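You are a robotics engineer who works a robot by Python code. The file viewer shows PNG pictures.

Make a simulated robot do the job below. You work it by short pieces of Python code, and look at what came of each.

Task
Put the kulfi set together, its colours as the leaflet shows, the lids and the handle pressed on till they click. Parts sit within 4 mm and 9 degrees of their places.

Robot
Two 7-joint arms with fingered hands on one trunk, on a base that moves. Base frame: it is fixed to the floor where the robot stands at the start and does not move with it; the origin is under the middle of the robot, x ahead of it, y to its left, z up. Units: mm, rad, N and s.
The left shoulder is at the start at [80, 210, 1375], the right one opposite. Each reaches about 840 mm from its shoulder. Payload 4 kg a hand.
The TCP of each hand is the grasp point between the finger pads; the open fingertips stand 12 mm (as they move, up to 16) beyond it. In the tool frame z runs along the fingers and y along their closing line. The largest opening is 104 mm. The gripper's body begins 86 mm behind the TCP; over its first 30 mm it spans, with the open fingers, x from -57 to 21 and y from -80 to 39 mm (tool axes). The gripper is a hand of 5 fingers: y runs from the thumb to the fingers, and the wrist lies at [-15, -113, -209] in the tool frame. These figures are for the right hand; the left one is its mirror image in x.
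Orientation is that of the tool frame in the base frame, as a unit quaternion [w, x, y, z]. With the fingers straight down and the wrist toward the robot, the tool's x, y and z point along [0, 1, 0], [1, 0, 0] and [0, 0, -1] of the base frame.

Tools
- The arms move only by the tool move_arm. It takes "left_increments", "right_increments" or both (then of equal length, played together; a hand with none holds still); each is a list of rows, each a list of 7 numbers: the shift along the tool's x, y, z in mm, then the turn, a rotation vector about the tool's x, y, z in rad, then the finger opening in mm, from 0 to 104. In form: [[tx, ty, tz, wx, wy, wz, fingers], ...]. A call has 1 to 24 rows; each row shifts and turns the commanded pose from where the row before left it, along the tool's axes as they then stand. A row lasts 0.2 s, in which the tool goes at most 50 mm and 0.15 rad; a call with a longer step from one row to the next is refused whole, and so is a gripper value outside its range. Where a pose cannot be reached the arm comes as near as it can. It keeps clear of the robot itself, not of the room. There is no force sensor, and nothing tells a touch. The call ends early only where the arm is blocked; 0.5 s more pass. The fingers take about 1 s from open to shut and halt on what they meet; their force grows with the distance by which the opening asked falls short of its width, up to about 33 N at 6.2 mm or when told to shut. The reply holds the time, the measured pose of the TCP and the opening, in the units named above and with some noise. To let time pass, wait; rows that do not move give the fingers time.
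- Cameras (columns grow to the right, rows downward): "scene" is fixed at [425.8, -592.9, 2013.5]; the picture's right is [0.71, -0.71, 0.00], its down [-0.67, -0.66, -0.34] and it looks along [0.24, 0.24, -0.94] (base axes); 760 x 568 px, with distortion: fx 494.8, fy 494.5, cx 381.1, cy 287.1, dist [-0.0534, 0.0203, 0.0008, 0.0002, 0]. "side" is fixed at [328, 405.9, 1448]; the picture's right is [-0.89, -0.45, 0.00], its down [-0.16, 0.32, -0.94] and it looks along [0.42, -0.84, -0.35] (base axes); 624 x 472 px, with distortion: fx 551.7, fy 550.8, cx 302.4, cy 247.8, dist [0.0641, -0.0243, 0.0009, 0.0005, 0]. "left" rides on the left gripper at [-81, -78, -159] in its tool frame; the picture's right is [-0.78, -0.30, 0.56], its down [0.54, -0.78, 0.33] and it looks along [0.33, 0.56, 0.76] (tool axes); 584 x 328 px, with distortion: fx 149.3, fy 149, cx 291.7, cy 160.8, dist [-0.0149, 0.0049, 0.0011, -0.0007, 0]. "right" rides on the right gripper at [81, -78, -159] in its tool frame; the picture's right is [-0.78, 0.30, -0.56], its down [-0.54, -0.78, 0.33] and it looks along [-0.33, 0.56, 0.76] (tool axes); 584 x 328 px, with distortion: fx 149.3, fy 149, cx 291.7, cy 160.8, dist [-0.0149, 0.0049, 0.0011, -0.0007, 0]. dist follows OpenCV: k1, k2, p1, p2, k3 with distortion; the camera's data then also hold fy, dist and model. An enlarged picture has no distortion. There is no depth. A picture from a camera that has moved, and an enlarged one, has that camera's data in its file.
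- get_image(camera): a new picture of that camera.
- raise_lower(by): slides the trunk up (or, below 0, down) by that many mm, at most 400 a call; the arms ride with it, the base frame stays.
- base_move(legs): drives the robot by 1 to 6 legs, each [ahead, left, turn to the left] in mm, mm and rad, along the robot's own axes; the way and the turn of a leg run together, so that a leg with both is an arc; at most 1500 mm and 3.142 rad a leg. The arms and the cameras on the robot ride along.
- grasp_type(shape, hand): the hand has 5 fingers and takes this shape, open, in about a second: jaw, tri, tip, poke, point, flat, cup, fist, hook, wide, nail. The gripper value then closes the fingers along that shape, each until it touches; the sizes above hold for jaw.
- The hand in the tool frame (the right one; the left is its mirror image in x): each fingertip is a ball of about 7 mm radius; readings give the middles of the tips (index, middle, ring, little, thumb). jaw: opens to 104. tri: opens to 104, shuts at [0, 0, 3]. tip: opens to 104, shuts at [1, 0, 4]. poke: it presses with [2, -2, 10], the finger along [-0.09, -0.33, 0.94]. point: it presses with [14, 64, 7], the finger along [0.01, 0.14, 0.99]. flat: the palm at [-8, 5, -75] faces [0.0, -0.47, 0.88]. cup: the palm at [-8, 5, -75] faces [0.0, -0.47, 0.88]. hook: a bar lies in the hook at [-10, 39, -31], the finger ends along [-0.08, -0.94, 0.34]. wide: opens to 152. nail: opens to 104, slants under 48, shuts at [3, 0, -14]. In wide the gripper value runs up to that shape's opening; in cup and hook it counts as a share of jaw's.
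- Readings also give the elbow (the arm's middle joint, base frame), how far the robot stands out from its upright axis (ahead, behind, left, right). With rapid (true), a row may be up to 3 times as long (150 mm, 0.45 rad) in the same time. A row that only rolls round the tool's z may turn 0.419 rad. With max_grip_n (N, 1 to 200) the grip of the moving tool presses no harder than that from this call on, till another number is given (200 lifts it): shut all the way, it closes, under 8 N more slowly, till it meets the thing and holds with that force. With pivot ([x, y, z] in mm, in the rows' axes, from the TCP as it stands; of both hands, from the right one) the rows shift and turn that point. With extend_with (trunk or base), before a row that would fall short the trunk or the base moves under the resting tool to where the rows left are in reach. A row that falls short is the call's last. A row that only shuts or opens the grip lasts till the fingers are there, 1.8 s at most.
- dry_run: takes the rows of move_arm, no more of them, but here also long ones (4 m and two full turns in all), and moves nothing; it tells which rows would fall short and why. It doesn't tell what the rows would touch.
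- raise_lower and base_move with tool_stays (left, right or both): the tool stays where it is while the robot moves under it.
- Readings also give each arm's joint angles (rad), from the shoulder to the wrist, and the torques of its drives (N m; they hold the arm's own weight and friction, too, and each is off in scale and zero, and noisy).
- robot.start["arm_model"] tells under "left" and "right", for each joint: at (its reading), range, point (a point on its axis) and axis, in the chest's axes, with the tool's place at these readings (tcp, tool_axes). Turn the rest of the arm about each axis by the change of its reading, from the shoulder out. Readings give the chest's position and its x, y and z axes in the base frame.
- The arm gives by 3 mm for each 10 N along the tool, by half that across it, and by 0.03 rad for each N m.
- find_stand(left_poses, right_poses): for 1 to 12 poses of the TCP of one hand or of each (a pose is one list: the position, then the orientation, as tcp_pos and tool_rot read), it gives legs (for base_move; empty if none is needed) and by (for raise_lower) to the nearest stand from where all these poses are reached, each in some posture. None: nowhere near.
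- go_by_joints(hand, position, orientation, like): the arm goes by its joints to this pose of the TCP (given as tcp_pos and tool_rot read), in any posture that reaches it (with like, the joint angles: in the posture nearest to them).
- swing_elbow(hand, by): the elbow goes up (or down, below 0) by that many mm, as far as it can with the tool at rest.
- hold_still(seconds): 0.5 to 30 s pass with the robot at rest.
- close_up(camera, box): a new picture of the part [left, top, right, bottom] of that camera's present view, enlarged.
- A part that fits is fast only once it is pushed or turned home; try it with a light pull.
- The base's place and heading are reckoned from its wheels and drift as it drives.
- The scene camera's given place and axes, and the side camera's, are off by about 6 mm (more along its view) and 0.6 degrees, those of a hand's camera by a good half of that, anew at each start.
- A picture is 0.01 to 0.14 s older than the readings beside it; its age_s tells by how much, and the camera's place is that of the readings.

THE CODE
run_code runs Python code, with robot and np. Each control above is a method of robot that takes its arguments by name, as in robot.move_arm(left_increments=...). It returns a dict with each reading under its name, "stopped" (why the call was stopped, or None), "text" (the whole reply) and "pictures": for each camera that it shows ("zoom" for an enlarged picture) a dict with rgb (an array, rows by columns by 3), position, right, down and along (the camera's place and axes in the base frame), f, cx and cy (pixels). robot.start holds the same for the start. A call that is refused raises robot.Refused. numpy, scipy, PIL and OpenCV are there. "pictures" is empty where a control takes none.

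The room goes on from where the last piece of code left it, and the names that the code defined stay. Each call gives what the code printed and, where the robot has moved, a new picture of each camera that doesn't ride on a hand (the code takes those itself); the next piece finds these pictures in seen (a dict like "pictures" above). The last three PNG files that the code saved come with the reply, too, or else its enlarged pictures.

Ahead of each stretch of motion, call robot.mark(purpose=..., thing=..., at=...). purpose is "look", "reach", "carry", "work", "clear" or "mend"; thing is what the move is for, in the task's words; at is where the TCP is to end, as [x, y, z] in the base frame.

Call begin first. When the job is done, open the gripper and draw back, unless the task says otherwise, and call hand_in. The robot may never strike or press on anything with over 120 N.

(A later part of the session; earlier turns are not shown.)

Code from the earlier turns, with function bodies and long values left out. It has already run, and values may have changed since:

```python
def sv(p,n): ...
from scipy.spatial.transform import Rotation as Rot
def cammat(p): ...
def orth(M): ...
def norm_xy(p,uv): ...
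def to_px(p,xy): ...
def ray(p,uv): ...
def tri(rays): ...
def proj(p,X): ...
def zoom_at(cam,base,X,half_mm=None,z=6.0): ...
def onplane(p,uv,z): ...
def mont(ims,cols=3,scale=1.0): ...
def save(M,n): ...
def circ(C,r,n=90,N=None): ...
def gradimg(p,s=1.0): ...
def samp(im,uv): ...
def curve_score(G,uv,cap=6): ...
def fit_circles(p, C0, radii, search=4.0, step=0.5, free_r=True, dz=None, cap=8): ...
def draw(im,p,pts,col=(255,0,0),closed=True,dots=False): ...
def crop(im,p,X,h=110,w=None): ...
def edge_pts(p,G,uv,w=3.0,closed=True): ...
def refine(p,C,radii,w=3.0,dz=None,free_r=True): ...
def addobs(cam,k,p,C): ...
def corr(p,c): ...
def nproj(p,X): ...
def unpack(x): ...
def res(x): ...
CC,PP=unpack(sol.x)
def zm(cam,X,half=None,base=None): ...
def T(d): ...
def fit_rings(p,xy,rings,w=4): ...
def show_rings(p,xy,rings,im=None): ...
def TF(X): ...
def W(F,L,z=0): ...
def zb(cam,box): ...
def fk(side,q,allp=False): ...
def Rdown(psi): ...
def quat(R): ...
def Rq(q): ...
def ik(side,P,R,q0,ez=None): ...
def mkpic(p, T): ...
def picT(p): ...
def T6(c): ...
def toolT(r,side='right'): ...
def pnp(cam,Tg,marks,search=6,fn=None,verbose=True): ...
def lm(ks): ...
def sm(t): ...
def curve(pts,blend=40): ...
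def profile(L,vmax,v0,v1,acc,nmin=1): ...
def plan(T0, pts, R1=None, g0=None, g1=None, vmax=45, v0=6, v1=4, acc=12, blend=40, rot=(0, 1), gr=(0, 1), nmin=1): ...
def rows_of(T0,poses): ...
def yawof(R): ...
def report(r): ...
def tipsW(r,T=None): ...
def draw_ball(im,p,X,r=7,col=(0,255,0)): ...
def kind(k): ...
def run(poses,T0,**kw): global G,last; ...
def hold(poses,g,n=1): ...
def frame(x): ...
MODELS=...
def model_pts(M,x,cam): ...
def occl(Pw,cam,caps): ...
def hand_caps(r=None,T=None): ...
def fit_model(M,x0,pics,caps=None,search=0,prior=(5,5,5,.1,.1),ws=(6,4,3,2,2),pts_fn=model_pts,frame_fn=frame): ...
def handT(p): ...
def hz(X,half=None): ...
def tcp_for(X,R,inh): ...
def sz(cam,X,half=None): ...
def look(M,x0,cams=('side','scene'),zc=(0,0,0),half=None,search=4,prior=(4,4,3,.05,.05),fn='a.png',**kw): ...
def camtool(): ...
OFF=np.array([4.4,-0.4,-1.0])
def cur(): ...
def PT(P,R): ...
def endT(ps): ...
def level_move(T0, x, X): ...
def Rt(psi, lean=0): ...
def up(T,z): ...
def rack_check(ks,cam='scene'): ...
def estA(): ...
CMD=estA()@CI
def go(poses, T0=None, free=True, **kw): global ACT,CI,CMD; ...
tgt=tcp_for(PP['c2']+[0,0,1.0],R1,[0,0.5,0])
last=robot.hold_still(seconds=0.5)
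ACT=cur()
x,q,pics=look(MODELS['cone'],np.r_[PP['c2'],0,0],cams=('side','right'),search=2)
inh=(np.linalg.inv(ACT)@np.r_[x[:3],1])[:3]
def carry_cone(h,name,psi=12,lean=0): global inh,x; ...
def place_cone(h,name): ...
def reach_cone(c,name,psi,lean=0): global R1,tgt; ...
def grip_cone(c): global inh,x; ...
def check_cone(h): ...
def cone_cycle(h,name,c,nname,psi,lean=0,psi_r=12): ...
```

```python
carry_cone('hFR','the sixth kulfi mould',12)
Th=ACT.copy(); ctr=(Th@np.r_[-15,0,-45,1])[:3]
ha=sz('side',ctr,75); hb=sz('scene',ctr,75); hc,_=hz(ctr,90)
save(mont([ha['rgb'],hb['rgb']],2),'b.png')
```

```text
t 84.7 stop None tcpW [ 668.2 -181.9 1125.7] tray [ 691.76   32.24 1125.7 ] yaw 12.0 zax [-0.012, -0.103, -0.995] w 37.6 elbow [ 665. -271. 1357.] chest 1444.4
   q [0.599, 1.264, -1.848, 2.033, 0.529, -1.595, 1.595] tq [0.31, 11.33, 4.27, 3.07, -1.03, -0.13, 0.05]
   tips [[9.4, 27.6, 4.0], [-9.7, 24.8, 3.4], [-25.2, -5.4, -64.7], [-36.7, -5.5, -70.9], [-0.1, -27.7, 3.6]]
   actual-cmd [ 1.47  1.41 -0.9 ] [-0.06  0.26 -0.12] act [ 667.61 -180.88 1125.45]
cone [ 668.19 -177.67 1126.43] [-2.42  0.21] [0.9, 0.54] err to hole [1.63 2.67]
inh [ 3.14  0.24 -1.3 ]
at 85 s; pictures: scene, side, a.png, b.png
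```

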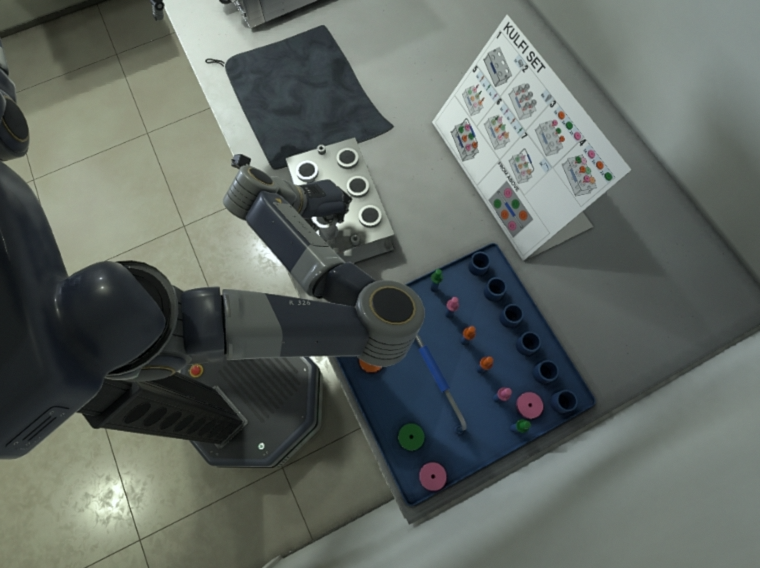

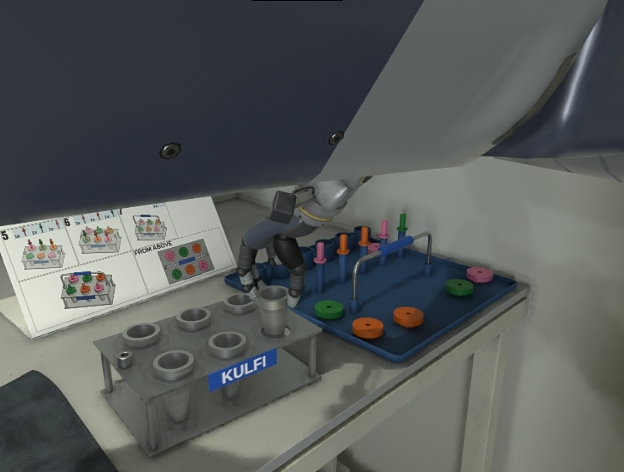

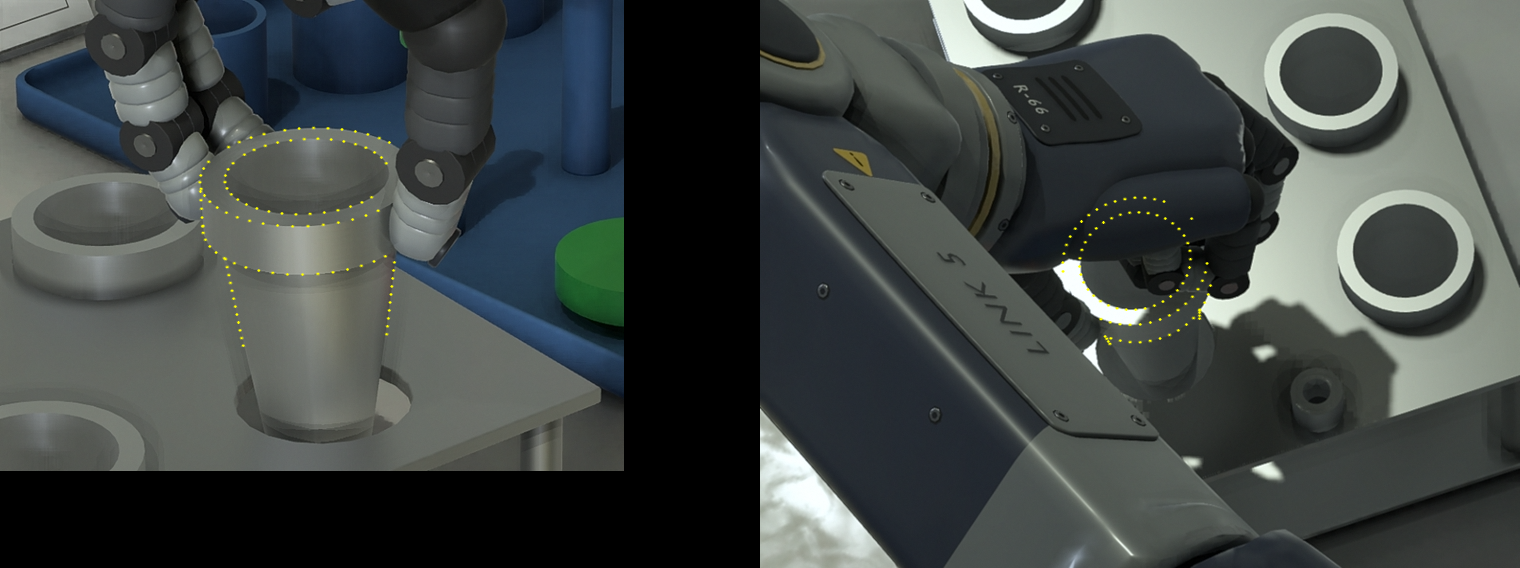

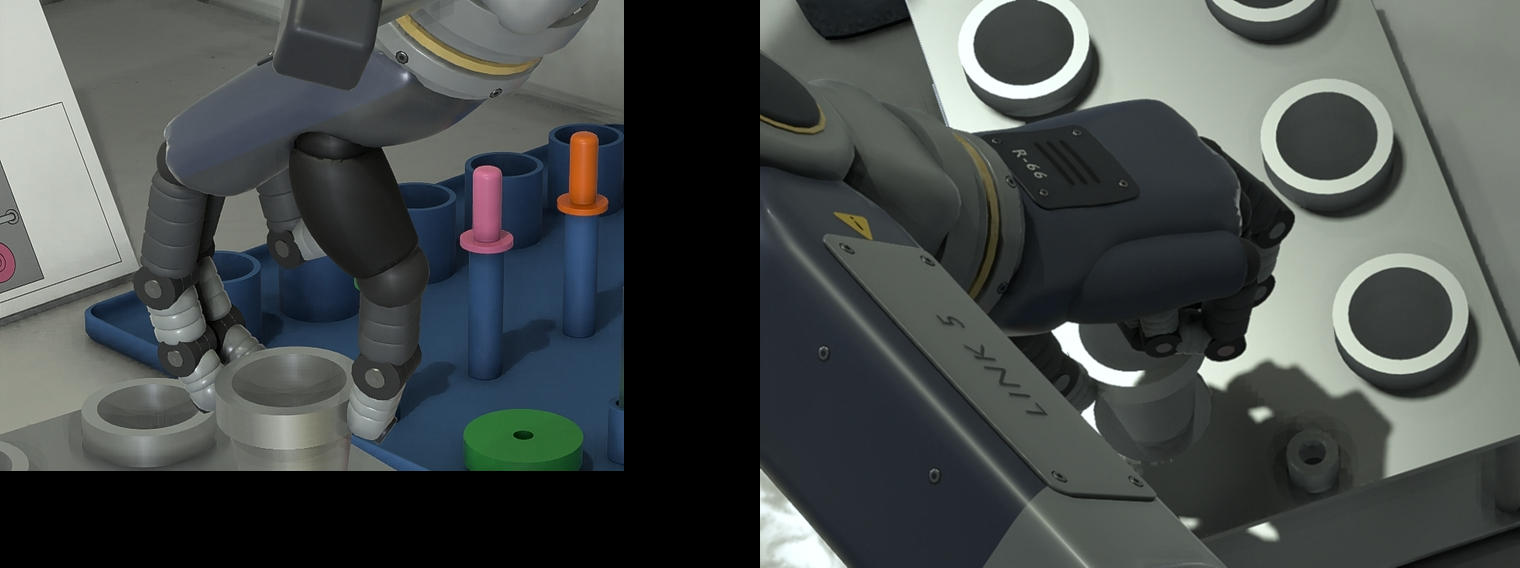

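```python
def intool(p,uv,ax,val,T=Th):
    o,d=ray(p,uv); Ti=np.linalg.inv(T); o=(Ti@np.r_[o,1])[:3]; d=Ti[:3,:3]@d; return o+d*(val-o[ax])/d[ax]
for n,uv,xx in (('LF pip',(464,349),-52),('LF dip',(400,348),-48),('palm heel',(300,325),-58),('palm front',(485,280),-58),('MF pip',(517,228),-17)): print(n,intool(hb,uv,0,xx))
for n,uv,xx in (('FF pip',(152,292),20),('FF dip',(173,357),18),('TH ip',(374,377),10),('TH mcp',(395,280),0),('TH base',(330,150),0),('palm low',(220,193),15),('heel',(425,143),-15)): print(n,intool(ha,uv,0,xx))
place_cone('hFR','the sixth kulfi mould')
def lid_pose(k,psi,lean): 
    R=Rt(psi,lean); return PP[k]+[0,0,-6.0]-R@np.array([0,0.3,7.0]),R
tgt,R1=lid_pose('lidP1',-8,7); hv=tgt+[0,0,18]
ps=plan(CMD,[up(CMD,1150),np.r_[hv[:2],1150],hv],R1,62,64,blend=[(50,80),(70,45)],rot=(.1,.75))
print(len(ps),robot.dry_run(right_increments=rows_of(CMD,ps))['text'])
```

```text
LF pip [-52.     6.29 -45.33]
LF dip [-48.   -12.75 -61.  ]
palm heel [ -58.    -44.19 -118.32]
palm front [-58.    16.38 -81.26]
MF pip [-17.    51.14 -30.27]
FF pip [ 20.    38.86 -31.94]
FF dip [18.   34.96 -8.19]
TH ip [ 10.   -38.13 -16.08]
TH mcp [  0.   -41.42 -45.81]
TH base [  0.   -20.77 -85.21]
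palm low [ 15.    11.14 -70.57]
heel [-15.   -45.28 -86.21]
t 87.6 stop None tcpW [ 665.9 -186.  1084. ] tray [ 690.83   27.63 1084.  ] yaw 11.8 zax [-0.006, -0.059, -0.998] w 62.0 elbow [ 654. -285. 1341.] chest 1444.9
   q [0.665, 1.194, -1.981, 1.993, 0.398, -1.466, 1.646] tq [0.4, 11.17, 3.81, 3.34, -1.06, -0.08, 0.03]
   tips [[7.6, 37.5, 4.2], [-9.2, 37.9, 4.2], [-25.4, -6.8, -55.9], [-36.4, -8.7, -62.3], [-0.1, -38.8, 2.8]]
   actual-cmd [ 0.65 -1.7   0.15] [ 0.02 -0.12 -0.08] act [ 665.94 -186.25 1084.53]
18 right hand would fall short: row 10, 11, 12, 13, 14 (row 10: the arm would meet the robot's body; short by 30.0 mm and 0.035 rad; another posture of the arm reaches the last pose; with extend_with the robot looks for a place from which the rows are in reach)
right fingertips at the last pose, as now bent (base frame): [[508.0, -681.0, 1023.0], [501.0, -696.0, 1025.0], [457.0, -684.0, 1087.0], [451.0, -693.0, 1094.0], [435.0, -654.0, 1025.0]]
at 88 s; pictures: scene, side
```

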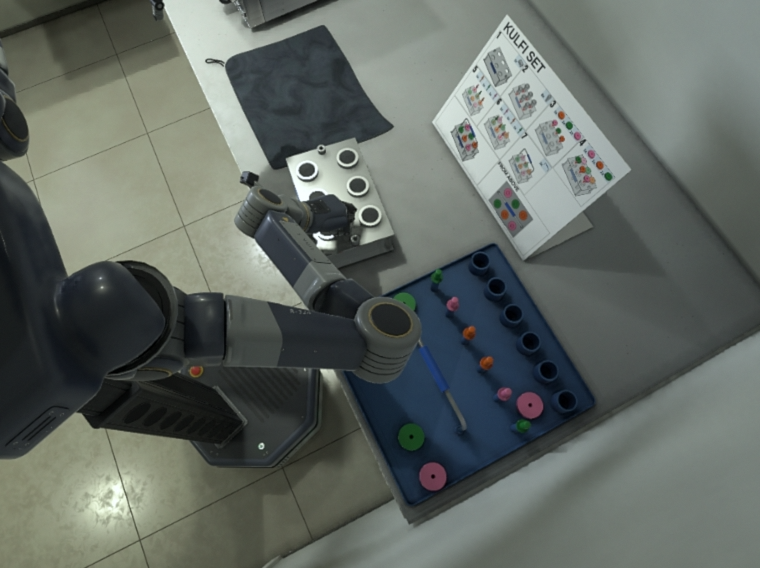

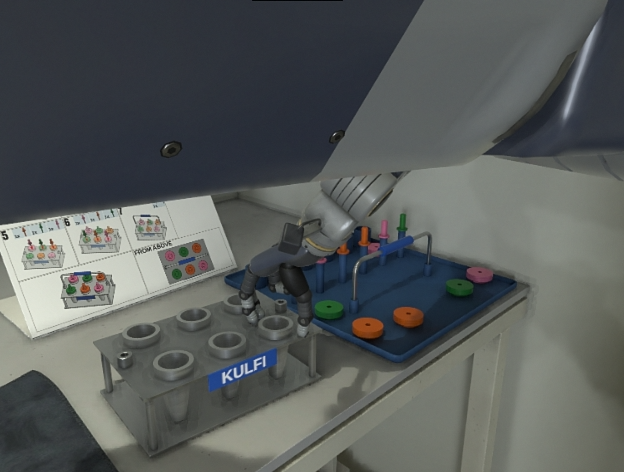

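```python
def dry(ps,T0=None):
    rr=rows_of(CMD if T0 is None else T0,ps); r=robot.dry_run(right_increments=rr[:24]); t=r['text'].split('\n')[0]; print(len(rr),t); return t.startswith('every row')
for F_ in (760,800,840):
    ps=plan(CMD,[up(CMD,1140),W(F_,-230,1145),np.r_[hv[:2],1140],hv],R1,62,64,blend=[(40,60),150,(60,35)],rot=(.1,.75))
    if dry(ps+plan(endT(ps),[tgt],R1,64,60)): break
print(F_)
```

```text
20 right hand would fall short: row 12, 13, 14 (row 12: the arm would meet the robot's body; short by 45.0 mm and 0.017 rad; another posture of the arm reaches the last pose; with extend_with the robot looks for a place from which the rows are in reach)
21 right hand would fall short: row 13, 14, 15 (row 13: the arm would meet the robot's body; short by 40.0 mm and 0.017 rad; another posture of the arm reaches the last pose; with extend_with the robot looks for a place from which the rows are in reach)
21 every row is in reach
840
at 88 s; pictures: scene, side
```

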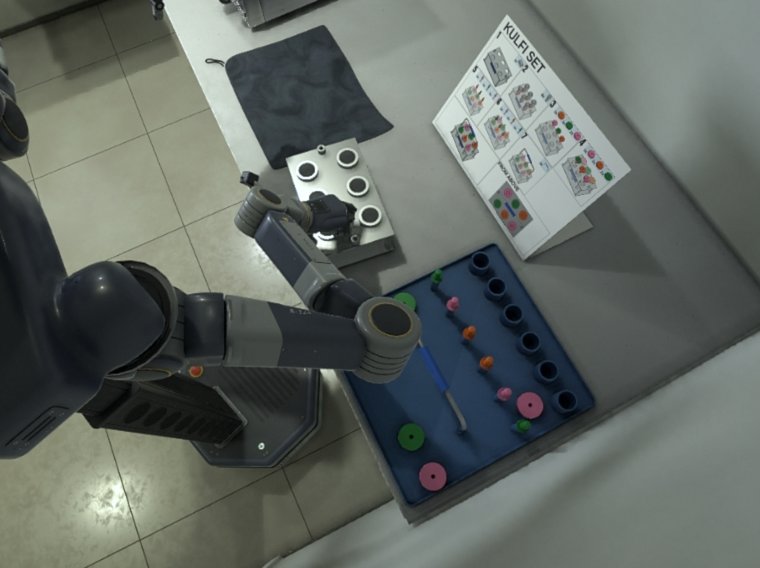

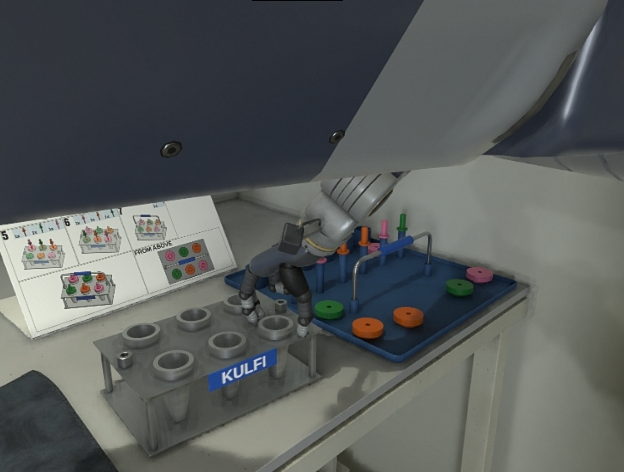

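```python
for i,(p_,R_,g_) in enumerate(ps): print(i+1,TF(p_)[0].round(),round(yawof(R_)))
def path_to(T0,k,psi,lean,via=None,zt=1140,g0=62,g1=64):
    t,R=lid_pose(k,psi,lean); pts=[up(T0,zt)]+([W(via[0],via[1],zt)] if via else [])+[np.r_[t[:2],zt],t]
    return plan(T0,pts,R,g0,g1,blend=[(40,60)]+([150] if via else [])+[(60,35)],rot=(.1,.75))
for k,opts in (('lidO1',[(0,0,None),(20,0,None),(-25,0,None)]),('lidO2',[(0,0,None),(20,0,None),(-25,0,None),(0,0,(780,-130))]),('lidG1',[(15,12,None)]),('lidG2',[(0,0,(840,-200)),(-25,0,(800,-200)),(20,0,(800,-200))])):
    for psi,lean,via in opts:
        print(k,psi,lean,via,end=' '); dry(path_to(CMD,k,psi,lean,via))
```

```text
1 [ 690.   29. 1096.] 12
2 [ 692.   25. 1120.] 12
3 [ 707.   -1. 1138.] 12
4 [ 729.  -39. 1141.] 11
5 [ 752.  -78. 1142.] 10
6 [ 774. -118. 1143.] 8
7 [ 791. -159. 1143.] 5
8 [ 799. -203. 1144.] 3
9 [ 798. -248. 1144.] 0
10 [ 787. -292. 1144.] -3
11 [ 768. -332. 1143.] -5
12 [ 743. -370. 1142.] -7
13 [ 718. -407. 1142.] -8
14 [ 692. -444. 1141.] -8
15 [ 667. -480. 1132.] -8
16 [ 658. -493. 1094.] -8
17 [ 658. -493. 1060.] -8
18 [ 658. -493. 1038.] -8
19 [ 658. -493. 1028.] -8
lidO1 0 0 None 11 every row is in reach
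lidO1 20 0 None 11 every row is in reach
lidO1 -25 0 None 15 every row is in reach
lidO2 0 0 None 13 every row is in reach
lidO2 20 0 None 13 every row is in reach
lidO2 -25 0 None 14 every row is in reach
lidO2 0 0 (780, -130) 14 every row is in reach
lidG1 15 12 None 11 every row is in reach
lidG2 0 0 (840, -200) 18 every row is in reach
lidG2 -25 0 (800, -200) 18 every row is in reach
lidG2 20 0 (800, -200) 18 right hand would fall short: row 12, 13, 14 (row 12: the arm would meet the robot's body; short by 39.0 mm and 0.017 rad; another posture of the arm reaches the last pose; with extend_with the robot looks for a place from which the rows are in reach)
at 88 s; pictures: scene, side
```

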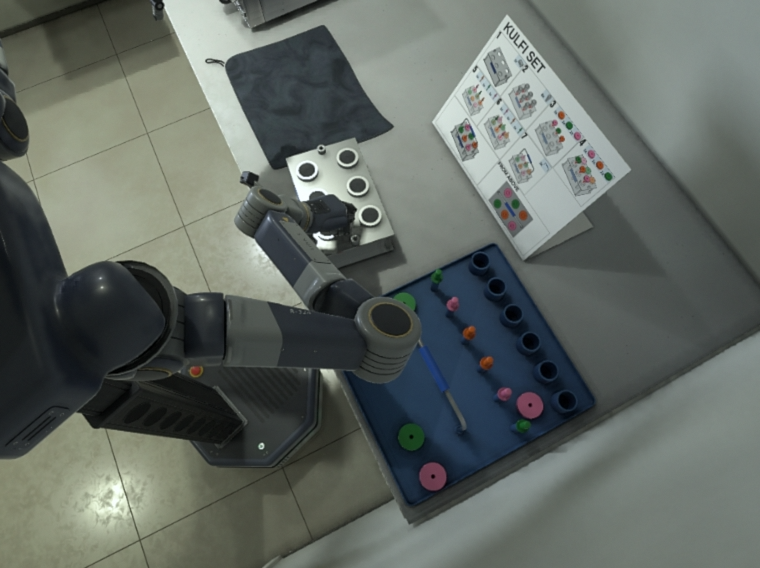

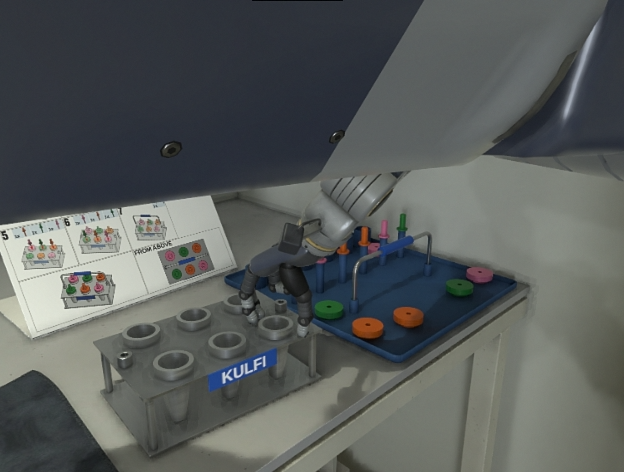

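```python
ps=plan(CMD,[up(CMD,1135),W(850,-260,1135),np.r_[hv[:2],1135],hv],R1,62,64,blend=[(40,60),150,(55,25)],rot=(.1,.7))
assert dry(ps)
robot.mark(purpose='reach',thing='a pink lid',at=list(tgt-OFF))
go(ps); print('hover err',ACT[:3,3]-tgt)
check_cone('hFR')
def hover_look(k,M='lid',fn='a.png'):
    b,p=hz(PP[k]); x2,q,ims2=fit_model(MODELS[M],np.r_[PP[k],0,0],[b],hand_caps(),search=4,prior=(4,4,.3,.005,.005)); print('hand cam sees',x2[:3]-PP[k],q)
    save(mont([ims2[0],sz('side',PP[k]+[0,0,20])['rgb']],2),fn); return x2
hover_look('lidP1')
```

```text
20 right hand would fall short: row 14, 15, 16 (row 14: the arm would meet the robot's body; short by 19.0 mm and 0.0 rad; another posture of the arm reaches the last pose; with extend_with the robot looks for a place from which the rows are in reach)
Traceback (most recent call last):
  File "code38", line 3, in <module>
    assert dry(ps)
           ~~~^^^^
AssertionError
at 88 s; pictures: scene, side
```

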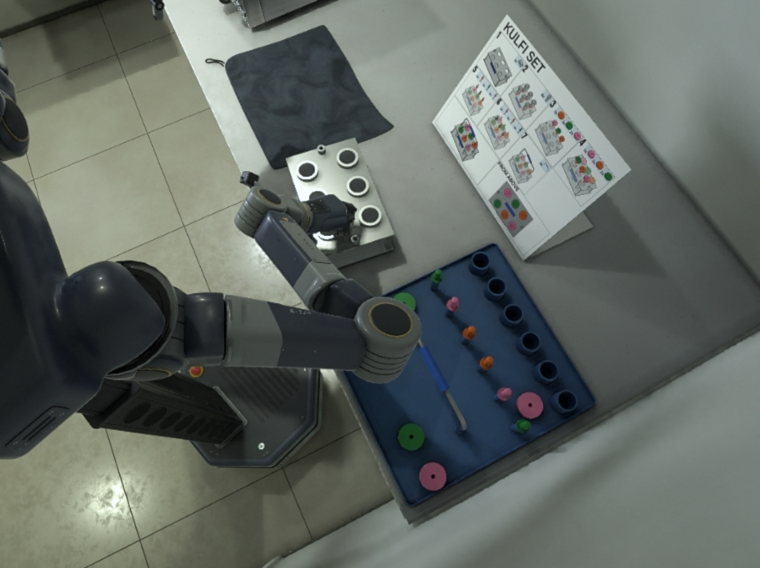

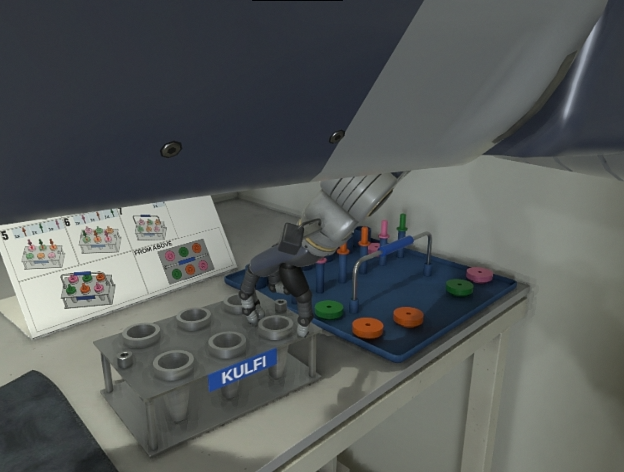

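```python
ch=np.array(last['chest position'])+OFF; q=np.array(last['right_joint angles'])
for i,(p_,R_,g_) in enumerate(ps):
    q,e=ik('right',p_-ch,R_,q); pts=fk('right',q,True)[2]; print(i+1,TF(p_)[0].round(),round(e,1),q,TF(pts[3]+ch)[0].round())
for via in ((840,-230),(840,-180),(870,-230),(820,-150)):
  for zt_ in (1130,1145):
    ps=plan(CMD,[up(CMD,zt_),W(*via,zt_),np.r_[hv[:2],zt_],hv],R1,62,64,blend=[(40,60),150,(50,22)],rot=(.1,.75),vmax=40); print(via,zt_,end=' '); dry(ps)
```

```text
1 [ 690.   29. 1096.] 0.0 [ 0.66  1.21 -1.95  2.    0.43 -1.47  1.63] [ 654. -285. 1347.]
2 [ 693.   24. 1116.] 0.0 [ 0.68  1.25 -1.9   2.04  0.49 -1.5   1.6 ] [ 654. -292. 1358.]
3 [ 706.   -1. 1133.] 0.0 [ 0.79  1.31 -1.88  2.08  0.54 -1.45  1.53] [ 644. -322. 1374.]
4 [ 727.  -37. 1135.] 0.0 [ 0.94  1.36 -1.9   2.09  0.56 -1.33  1.44] [ 620. -359. 1389.]
5 [ 747.  -75. 1135.] 0.0 [ 1.07  1.4  -1.91  2.07  0.59 -1.23  1.36] [ 596. -389. 1402.]
6 [ 768. -112. 1135.] 0.0 [ 1.18  1.44 -1.92  2.03  0.64 -1.14  1.28] [ 573. -409. 1413.]
7 [ 788. -150. 1135.] 0.0 [ 1.26  1.47 -1.92  1.97  0.68 -1.06  1.21] [ 554. -423. 1422.]
8 [ 802. -191. 1135.] 0.0 [ 1.33  1.5  -1.92  1.91  0.73 -0.99  1.15] [ 535. -435. 1431.]
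9 [ 809. -233. 1135.] 0.0 [ 1.41  1.53 -1.93  1.87  0.76 -0.93  1.09] [ 513. -446. 1439.]
10 [ 805. -276. 1135.] 0.0 [ 1.51  1.55 -1.95  1.85  0.79 -0.88  1.04] [ 486. -456. 1447.]
11 [ 792. -316. 1135.] 0.0 [ 1.61  1.58 -1.97  1.85  0.81 -0.82  0.99] [ 456. -464. 1455.]
12 [ 771. -354. 1135.] 0.0 [ 1.73  1.61 -2.    1.86  0.84 -0.75  0.94] [ 422. -469. 1465.]
13 [ 745. -388. 1135.] 0.0 [ 1.84  1.65 -2.04  1.87  0.87 -0.65  0.86] [ 387. -469. 1478.]
14 [ 718. -421. 1135.] 0.0 [ 1.87  1.83 -2.21  1.87  0.88 -0.41  0.94] [ 382. -457. 1534.]
15 [ 690. -454. 1135.] 0.0 [ 1.87  1.96 -2.38  1.84  0.79 -0.19  1.09] [ 384. -442. 1572.]
16 [ 664. -486. 1126.] 0.0 [ 1.87  2.   -2.53  1.77 -0.28 -0.05  2.15] [ 386. -436. 1584.]
17 [ 658. -493. 1088.] 0.5 [ 1.87  1.88 -2.57  1.71 -0.49 -0.09  2.28] [ 387. -451. 1551.]
18 [ 658. -493. 1057.] 1.9 [ 1.87  1.77 -2.57  1.65 -0.33 -0.11  2.07] [ 387. -461. 1520.]
19 [ 658. -493. 1037.] 2.7 [ 1.87  1.7  -2.57  1.6  -0.3  -0.12  2.  ] [ 387. -466. 1499.]
20 [ 658. -493. 1028.] 2.9 [ 1.87  1.67 -2.57  1.58 -0.3  -0.13  1.98] [ 387. -467. 1490.]
(840, -230) 1130 21 right hand would fall short: row 15, 16, 17 (row 15: the arm would meet the robot's body; short by 27.0 mm and 0.0 rad; another posture of the arm reaches the last pose; with extend_with the robot looks for a place from which the rows are in reach)
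(840, -230) 1145 21 right hand would fall short: row 14, 15, 16, 17 (row 14: the arm would meet the robot's body; short by 6.0 mm and 0.0 rad; another posture of the arm reaches the last pose; with extend_with the robot looks for a place from which the rows are in reach)
(840, -180) 1130 21 right hand would fall short: row 15, 16, 17 (row 15: the arm would meet the robot's body; short by 34.0 mm and 0.0 rad; another posture of the arm reaches the last pose; with extend_with the robot looks for a place from which the rows are in reach)
(840, -180) 1145 21 right hand would fall short: row 14, 15, 16, 17 (row 14: the arm would meet the robot's body; short by 14.0 mm and 0.0 rad; another posture of the arm reaches the last pose; with extend_with the robot looks for a place from which the rows are in reach)
(870, -230) 1130 21 right hand would fall short: row 15, 16, 17 (row 15: the arm would meet the robot's body; short by 15.0 mm and 0.0 rad; another posture of the arm reaches the last pose; with extend_with the robot looks for a place from which the rows are in reach)
(870, -230) 1145 22 every row is in reach
(820, -150) 1130 20 right hand would fall short: row 14, 15, 16 (row 14: the arm would meet the robot's body; short by 34.0 mm and 0.017 rad; another posture of the arm reaches the last pose; with extend_with the robot looks for a place from which the rows are in reach)
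(820, -150) 1145 21 right hand would fall short: row 14, 15, 16, 17 (row 14: the arm would meet the robot's body; short by 26.0 mm and 0.017 rad; another posture of the arm reaches the last pose; with extend_with the robot looks for a place from which the rows are in reach)
at 88 s; pictures: scene, side
```

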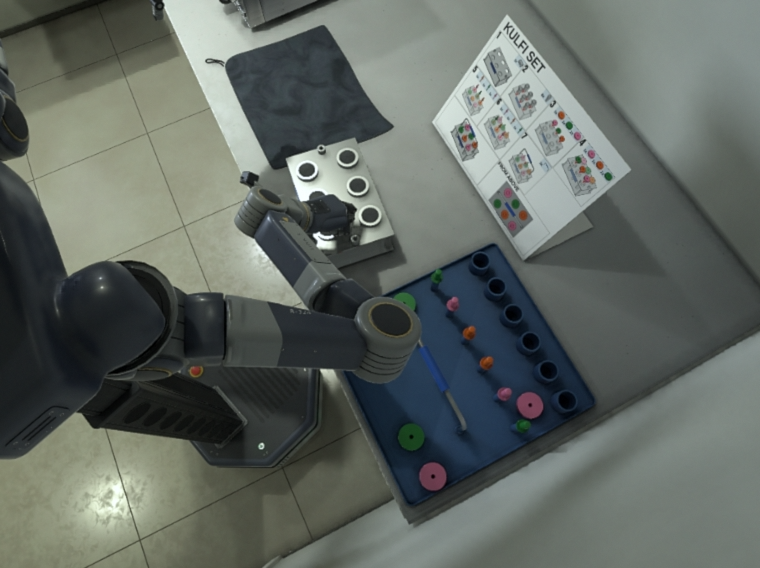

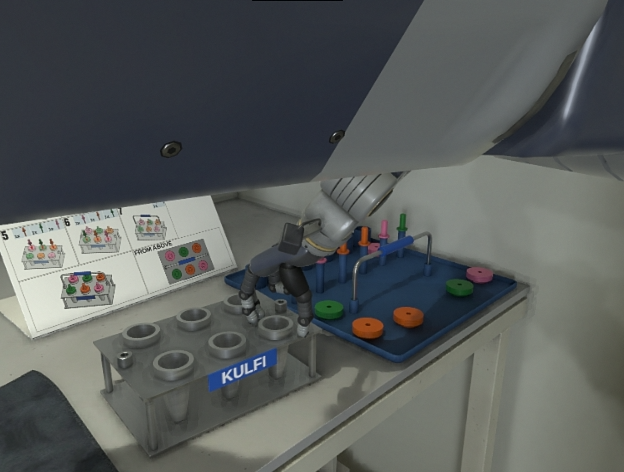

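```python
T_a=PT(up(CMD,1135),CMD[:3,:3])
ps=plan(T_a,[W(770,-250,1135),np.r_[hv[:2],1135],hv],R1,62,64,blend=[150,(50,22)],rot=(0,.7))
for ez in (1260,1230):
    q=np.array(last['right_joint angles'])
    for _ in range(8): q,e=ik('right',T_a[:3,3]-ch,T_a[:3,:3],q,ez=ez-ch[2])
    print('start',q,TF(fk('right',q,True)[2][3]+ch)[0].round())
    for i,(p_,R_,g_) in enumerate(ps):
        q,e=ik('right',p_-ch,R_,q); pts=fk('right',q,True)[2]
        if i%2: print(i+1,TF(p_)[0].round(),round(e,1),q,TF(pts[3]+ch)[0].round())
```

```text
start [ 0.73  0.9  -1.65  2.07  0.29 -1.7   1.24] [ 602. -285. 1260.]
2 [ 699.   -3. 1135.] 0.0 [ 0.89  0.92 -1.7   2.11  0.31 -1.64  1.18] [ 584. -318. 1265.]
4 [ 720.  -76. 1135.] 0.0 [ 1.21  0.99 -1.77  2.16  0.38 -1.49  1.06] [ 537. -379. 1283.]
6 [ 741. -159. 1135.] 0.0 [ 1.48  1.07 -1.78  2.13  0.48 -1.34  0.93] [ 479. -422. 1304.]
8 [ 746. -245. 1135.] 0.0 [ 1.72  1.14 -1.79  2.09  0.58 -1.21  0.8 ] [ 418. -445. 1324.]
10 [ 730. -329. 1135.] 0.0 [ 1.87  1.49 -1.95  2.03  0.72 -0.88  0.9 ] [ 380. -470. 1427.]
12 [ 697. -408. 1135.] 0.0 [ 1.87  1.9  -2.29  1.95  0.68 -0.37  1.19] [ 382. -449. 1555.]
14 [ 662. -485. 1127.] 0.0 [ 1.87  2.01 -2.54  1.78 -0.48 -0.05  2.35] [ 386. -435. 1587.]
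16 [ 658. -493. 1057.] 1.9 [ 1.87  1.77 -2.57  1.65 -0.33 -0.11  2.07] [ 387. -461. 1520.]
18 [ 658. -493. 1028.] 2.9 [ 1.87  1.67 -2.57  1.58 -0.3  -0.13  1.98] [ 387. -467. 1490.]
start [ 0.74  0.77 -1.57  2.07  0.19 -1.73  1.11] [ 576. -275. 1230.]
2 [ 699.   -3. 1135.] 0.0 [ 0.91  0.78 -1.63  2.11  0.22 -1.68  1.05] [ 559. -306. 1233.]
4 [ 720.  -76. 1135.] 0.0 [ 1.24  0.84 -1.71  2.16  0.31 -1.54  0.92] [ 514. -362. 1247.]
6 [ 741. -159. 1135.] 0.0 [ 1.52  0.92 -1.72  2.14  0.42 -1.41  0.79] [ 461. -401. 1264.]
8 [ 746. -245. 1135.] 0.0 [ 1.76  0.99 -1.71  2.09  0.53 -1.29  0.66] [ 406. -422. 1281.]
10 [ 730. -329. 1135.] 0.0 [ 1.87  1.49 -1.95  2.03  0.72 -0.88  0.9 ] [ 380. -470. 1427.]
12 [ 697. -408. 1135.] 0.0 [ 1.87  1.9  -2.29  1.95  0.68 -0.37  1.19] [ 382. -449. 1555.]
14 [ 662. -485. 1127.] 0.0 [ 1.87  2.01 -2.54  1.78 -0.48 -0.05  2.35] [ 386. -435. 1587.]
16 [ 658. -493. 1057.] 1.9 [ 1.87  1.77 -2.57  1.65 -0.33 -0.11  2.07] [ 387. -461. 1520.]
18 [ 658. -493. 1028.] 2.9 [ 1.87  1.67 -2.57  1.58 -0.3  -0.13  1.98] [ 387. -467. 1490.]
at 88 s; pictures: none, as the robot has not moved
```

```python
Rm=Rt(-4,6)
ps=plan(CMD,[up(CMD,1135),W(775,-240,1135)],Rm,62,64,blend=[(40,70)],rot=(.15,1),v1=10)
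assert dry(ps)
robot.mark(purpose='reach',thing='a pink lid',at=list(tgt-OFF))
go(ps)
last=robot.swing_elbow(hand='right',by=float(1180-last['right_elbow'][2])); report(last); print(last['text'][:200]); ACT=cur(); print(ACT[:3,3]-CMD[:3,3])
ps=plan(CMD,[np.r_[hv[:2],1135],hv],R1,64,64,blend=[(50,22)],rot=(0,.6),v0=10); dry(ps+plan(endT(ps),[tgt],R1,64,60))
```

```text
10 every row is in reach
t 90.8 stop None tcpW [ 663.  -467.8 1133.5] tray [ 774.67 -241.42 1133.5 ] yaw -3.9 zax [-0.038, -0.098, -0.995] w 62.7 elbow [ 492. -457. 1441.] chest 1441.4
   q [1.492, 1.55, -1.967, 2.016, 0.681, -1.002, 1.227] tq [-0.27, 11.73, 4.51, 1.84, -0.82, 0.04, 0.05]
   tips [[8.1, 38.9, 4.0], [-9.0, 38.7, 4.3], [-25.4, -6.8, -55.9], [-36.4, -8.7, -62.3], [-0.1, -38.8, 2.8]]
   actual-cmd [-0.49 -0.65 -1.51] [-0.07 -0.18  0.11] act [ 663.24 -467.19 1133.49]
t 92.8 stop None tcpW [ 664.9 -467.6 1132.8] tray [ 776.41 -240.64 1132.8 ] yaw -3.7 zax [-0.039, -0.099, -0.994] w 62.7 elbow [ 424. -316. 1180.] chest 1442.6
   q [1.553, 0.525, -1.281, 2.009, 0.278, -1.508, 0.278] tq [-0.09, 7.06, 2.85, 5.07, -0.64, 0.45, 0.03]
   tips [[8.1, 38.9, 4.0], [-9.0, 38.7, 4.3], [-25.4, -6.8, -55.9], [-36.4, -8.7, -62.3], [-0.1, -38.8, 2.8]]
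t: 92.8
left_tcp_pos: [705.2, 173.1, 1405.2]
left_tool_rot: [0.0, 0.706, 0.708, -0.001]
left_width: 103.8
left_shape: jaw
left_fingertips: [[-5.2, 58.2, 3.1], [10.5, 59.0, 3.9], [28.2, 60.1, -0.8], [4
[ 0.75 -1.21 -1.21]
13 every row is in reach
at 93 s; pictures: scene, side
```

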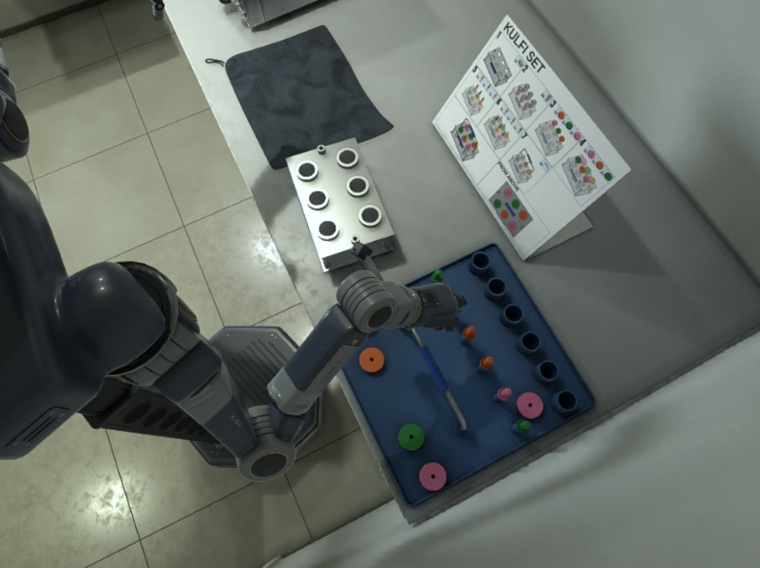

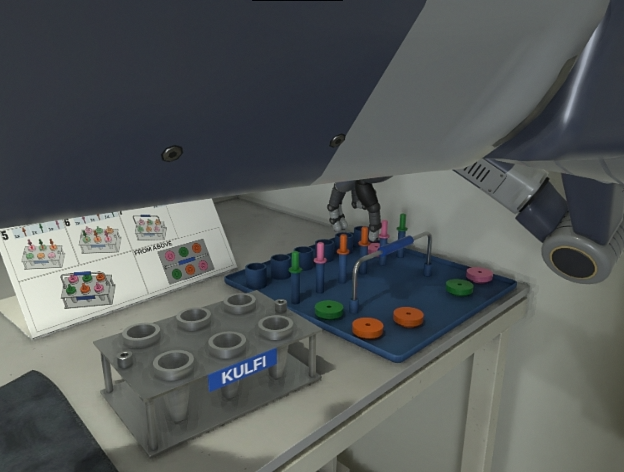

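```python
go(ps); print('hover err',ACT[:3,3]-tgt)
check_cone('hFR')
def hover_look(k,M='lid',fn='a.png'):
    b,p=hz(PP[k]); x2,q,ims2=fit_model(MODELS[M],np.r_[PP[k],0,0],[b],hand_caps(),search=4,prior=(4,4,.3,.005,.005)); print('hand cam sees',x2[:3]-PP[k],q)
    save(mont([ims2[0],sz('side',PP[k]+[0,0,20])['rgb']],2),fn); return x2
hover_look('lidP1')
```

```text
t 95.5 stop None tcpW [ 475.1 -671.5 1026.4] tray [ 658.46 -493.   1026.4 ] yaw -8.0 zax [-0.057, -0.109, -0.992] w 62.7 elbow [ 404. -215. 1145.] chest 1443.6
   q [1.564, 0.216, -0.182, 1.599, 0.487, -1.332, -0.963] tq [-0.32, 8.46, 0.96, 5.85, 0.33, 0.46, 0.1]
   tips [[8.1, 38.9, 4.0], [-9.0, 38.7, 4.3], [-25.4, -6.8, -55.9], [-36.4, -8.7, -62.3], [-0.1, -38.8, 2.8]]
   actual-cmd [ 0.27  0.25 -1.4 ] [0.13 0.06 0.07] act [ 475.35 -670.78 1026.24]
hover err [ 0.27  0.25 16.6 ]
seated hFR [ 666.31 -179.53 1080.79] [0.18 0.16] [0.73, 0.79] err to hole [-0.26  0.81]
hand cam sees [ 1.22 -0.86 -2.11] [0.97]
at 95 s; pictures: scene, side, a.png
```

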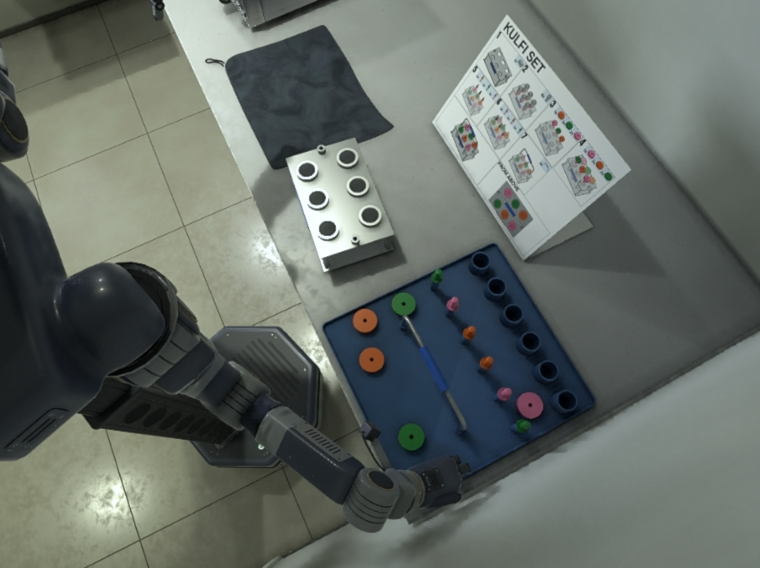

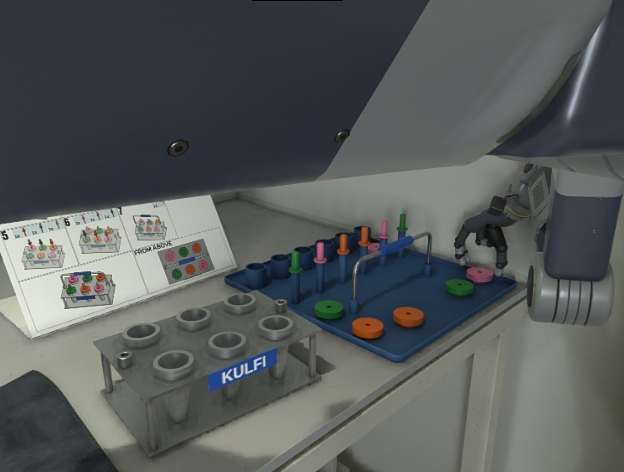

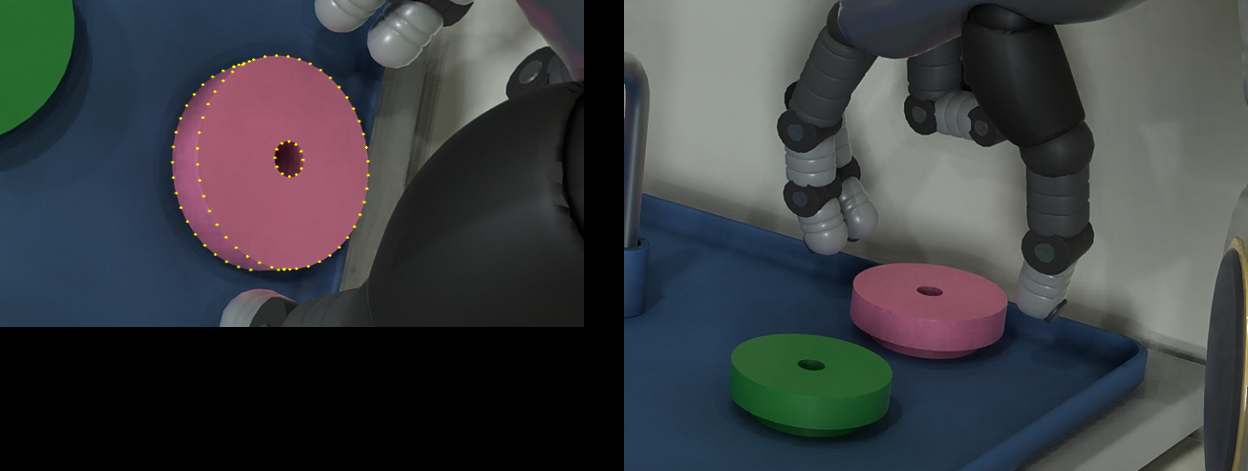

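```python
def grip_lid(k,g0=64):
    global x,inh
    T0=PT((ACT[:3,3]+CMD[:3,3])/2,CMD[:3,:3])
    ps=plan(T0,[tgt],R1,g0,58,v0=5,v1=3,acc=5)
    go(hold(ps,0,4),T0=T0,max_grip_n=25)
    x,q,pics=look(MODELS['lid'],np.r_[PP[k],0,0],cams=('side','right'),search=2,fn='b.png'); print(x[:3]-PP[k],np.degrees(x[3:]),q); inh=(np.linalg.inv(ACT)@np.r_[x[:3],1])[:3]; print('inh',inh)
grip_lid('lidP1')
```

```text
t 98.6 stop None tcpW [ 476.1 -671.3 1010.1] tray [ 659.35 -492.5  1010.1 ] yaw -8.0 zax [-0.057, -0.109, -0.992] w 37.8 elbow [ 402. -218. 1141.] chest 1443.6
   q [1.56, 0.204, -0.178, 1.559, 0.49, -1.285, -0.99] tq [0.75, 8.75, 1.53, 5.51, 0.42, 0.38, 0.02]
   tips [[9.5, 28.0, 3.9], [-8.2, 26.6, 4.6], [-25.1, -4.8, -64.3], [-37.5, -5.8, -70.0], [0.6, -28.8, 3.6]]
   actual-cmd [ 0.42 -0.73  0.71] [0.05 0.13 0.14] act [ 475.42 -671.83 1010.77]
[-0.15 -0.14  0.07] [-0.44  0.79] [0.86, 0.93]
inh [-0.22 -0.43  2.05]
at 99 s; pictures: scene, side, b.png
```

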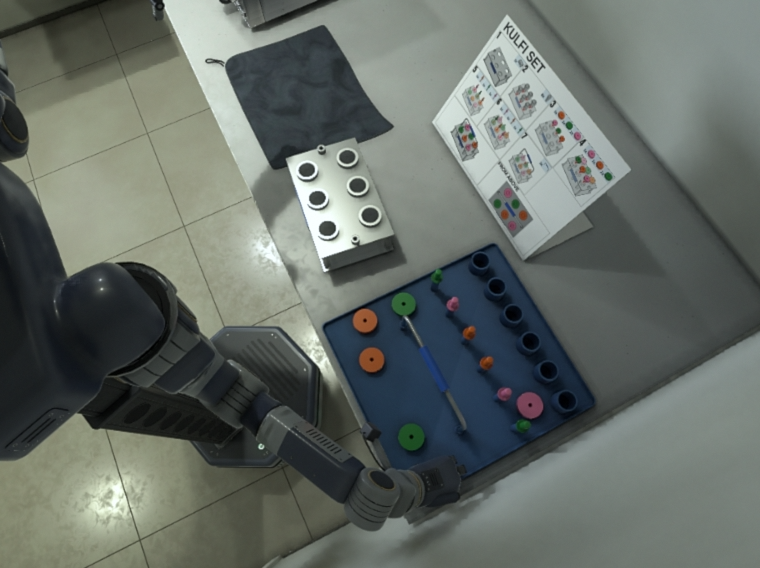

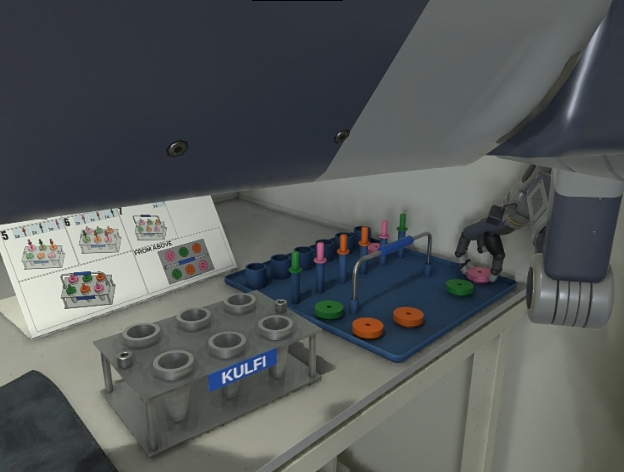

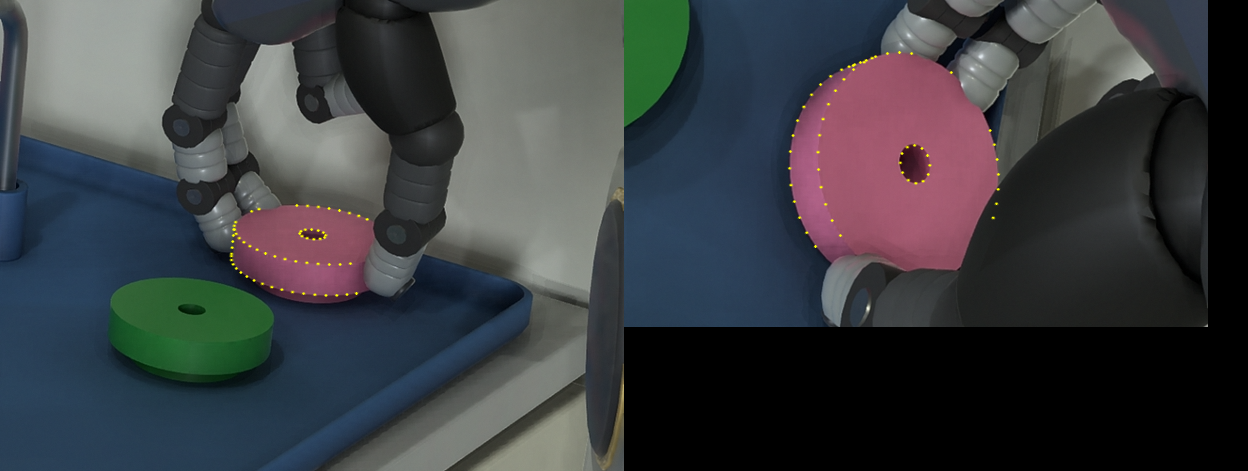

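```python
MODELS['cone0']=dict(rings=[(24.1,0),(18.5,0),(24.1,-12)],segs=[(24.1,-1,24.1,-11)],solid=[(24.1,-12,0)])
CP={}
def meas_cones(hs):
    for h in hs:
        x_,q,pics=look(MODELS['cone0'],np.r_[CP.get(h,PP[h])[:2],1080.8,0,0],search=2,fn=None); CP[h]=x_[:3]; print(h,x_[:3],np.degrees(x_[3:]),q,x_[:2]-PP[h][:2])
meas_cones(['hBL','hBM','hBR','hFL','hFM','hFR'])
def yawed(R,psi): return Rot.from_rotvec([0,0,np.radians(psi-yawof(R))]).as_matrix()@R
def see_lid(fn='a.png',x0=None,search=3,cams=('side','scene')):
    global x,inh
    x0=np.r_[(ACT@np.r_[inh,1])[:3],0,0] if x0 is None else x0
    x,q,pics=look(MODELS['lid'],x0,cams=cams,zc=(0,0,-8),search=search,fn=fn,prior=(3,3,3,.05,.05))
    inh=(np.linalg.inv(ACT)@np.r_[x[:3],1])[:3]; print('lid',x[:3],np.degrees(x[3:]),q,'inh',inh); return pics
def carry_lid(h,name,psi=12,via=None,zt=1140,first=None):
    R1=yawed(CMD[:3,:3],psi); t=tcp_for(CP[h]+[0,0,26],R1,inh)
    pts=[up(CMD,zt) if first is None else first]+([W(*via,zt)] if via else [])+[np.r_[t[:2],zt],t]
    ps=plan(CMD,pts,R1,0,0,blend=[(30,50)]+([150] if via else [])+[(70,22)],rot=(.2,.85))
    assert dry(ps)
    robot.mark(purpose='carry',thing=name,at=list(t-[0,0,15]-OFF))
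    go(ps); see_lid(); print('err',x[:2]-CP[h][:2])
carry_lid('hBL','the pink lid',via=(790,-260))
```

```text
hBL [ 815.72  -80.83 1080.74] [0.02 0.24] [0.83, 0.85] [1.65 0.4 ]
hBM [ 782.12 -149.36 1080.77] [0.07 0.17] [0.82, 0.82] [0.05 0.86]
hBR [ 750.86 -219.81 1080.76] [0.14 0.24] [0.81, 0.85] [ 0.77 -0.72]
hFL [ 730.56  -42.53 1080.78] [0.11 0.23] [0.83, 0.75] [-0.11 -0.08]
hFM [ 699.55 -111.19 1080.82] [0.12 0.23] [0.87, 0.82] [0.87 0.13]
hFR [ 666.29 -179.55 1080.79] [0.12 0.22] [0.84, 0.78] [-0.27  0.79]
22 every row is in reach
t 104.0 stop None tcpW [ 816.4  -80.  1105.9] tray [ 801.47  174.75 1105.9 ] yaw 12.1 zax [-0.015, -0.124, -0.992] w 37.5 elbow [ 585. -107. 1218.] chest 1443.7
   q [-0.087, 0.775, -0.775, 1.278, -0.051, -1.531, 0.85] tq [0.47, 14.53, 2.45, 5.28, -0.99, 0.23, 0.03]
   tips [[8.9, 26.8, 3.6], [-8.2, 26.6, 4.6], [-25.0, -4.2, -64.8], [-37.1, -4.8, -70.9], [1.3, -28.6, 2.4]]
   actual-cmd [-1.07  0.52 -1.77] [-0.12 -0.17  0.11] act [ 815.12  -79.9  1106.97]
lid [ 815.37  -80.22 1104.65] [-2.26  0.78] [0.88, 0.91] inh [-0.01  0.27  2.34]
err [-0.35  0.61]
at 104 s; pictures: scene, side, a.png
```

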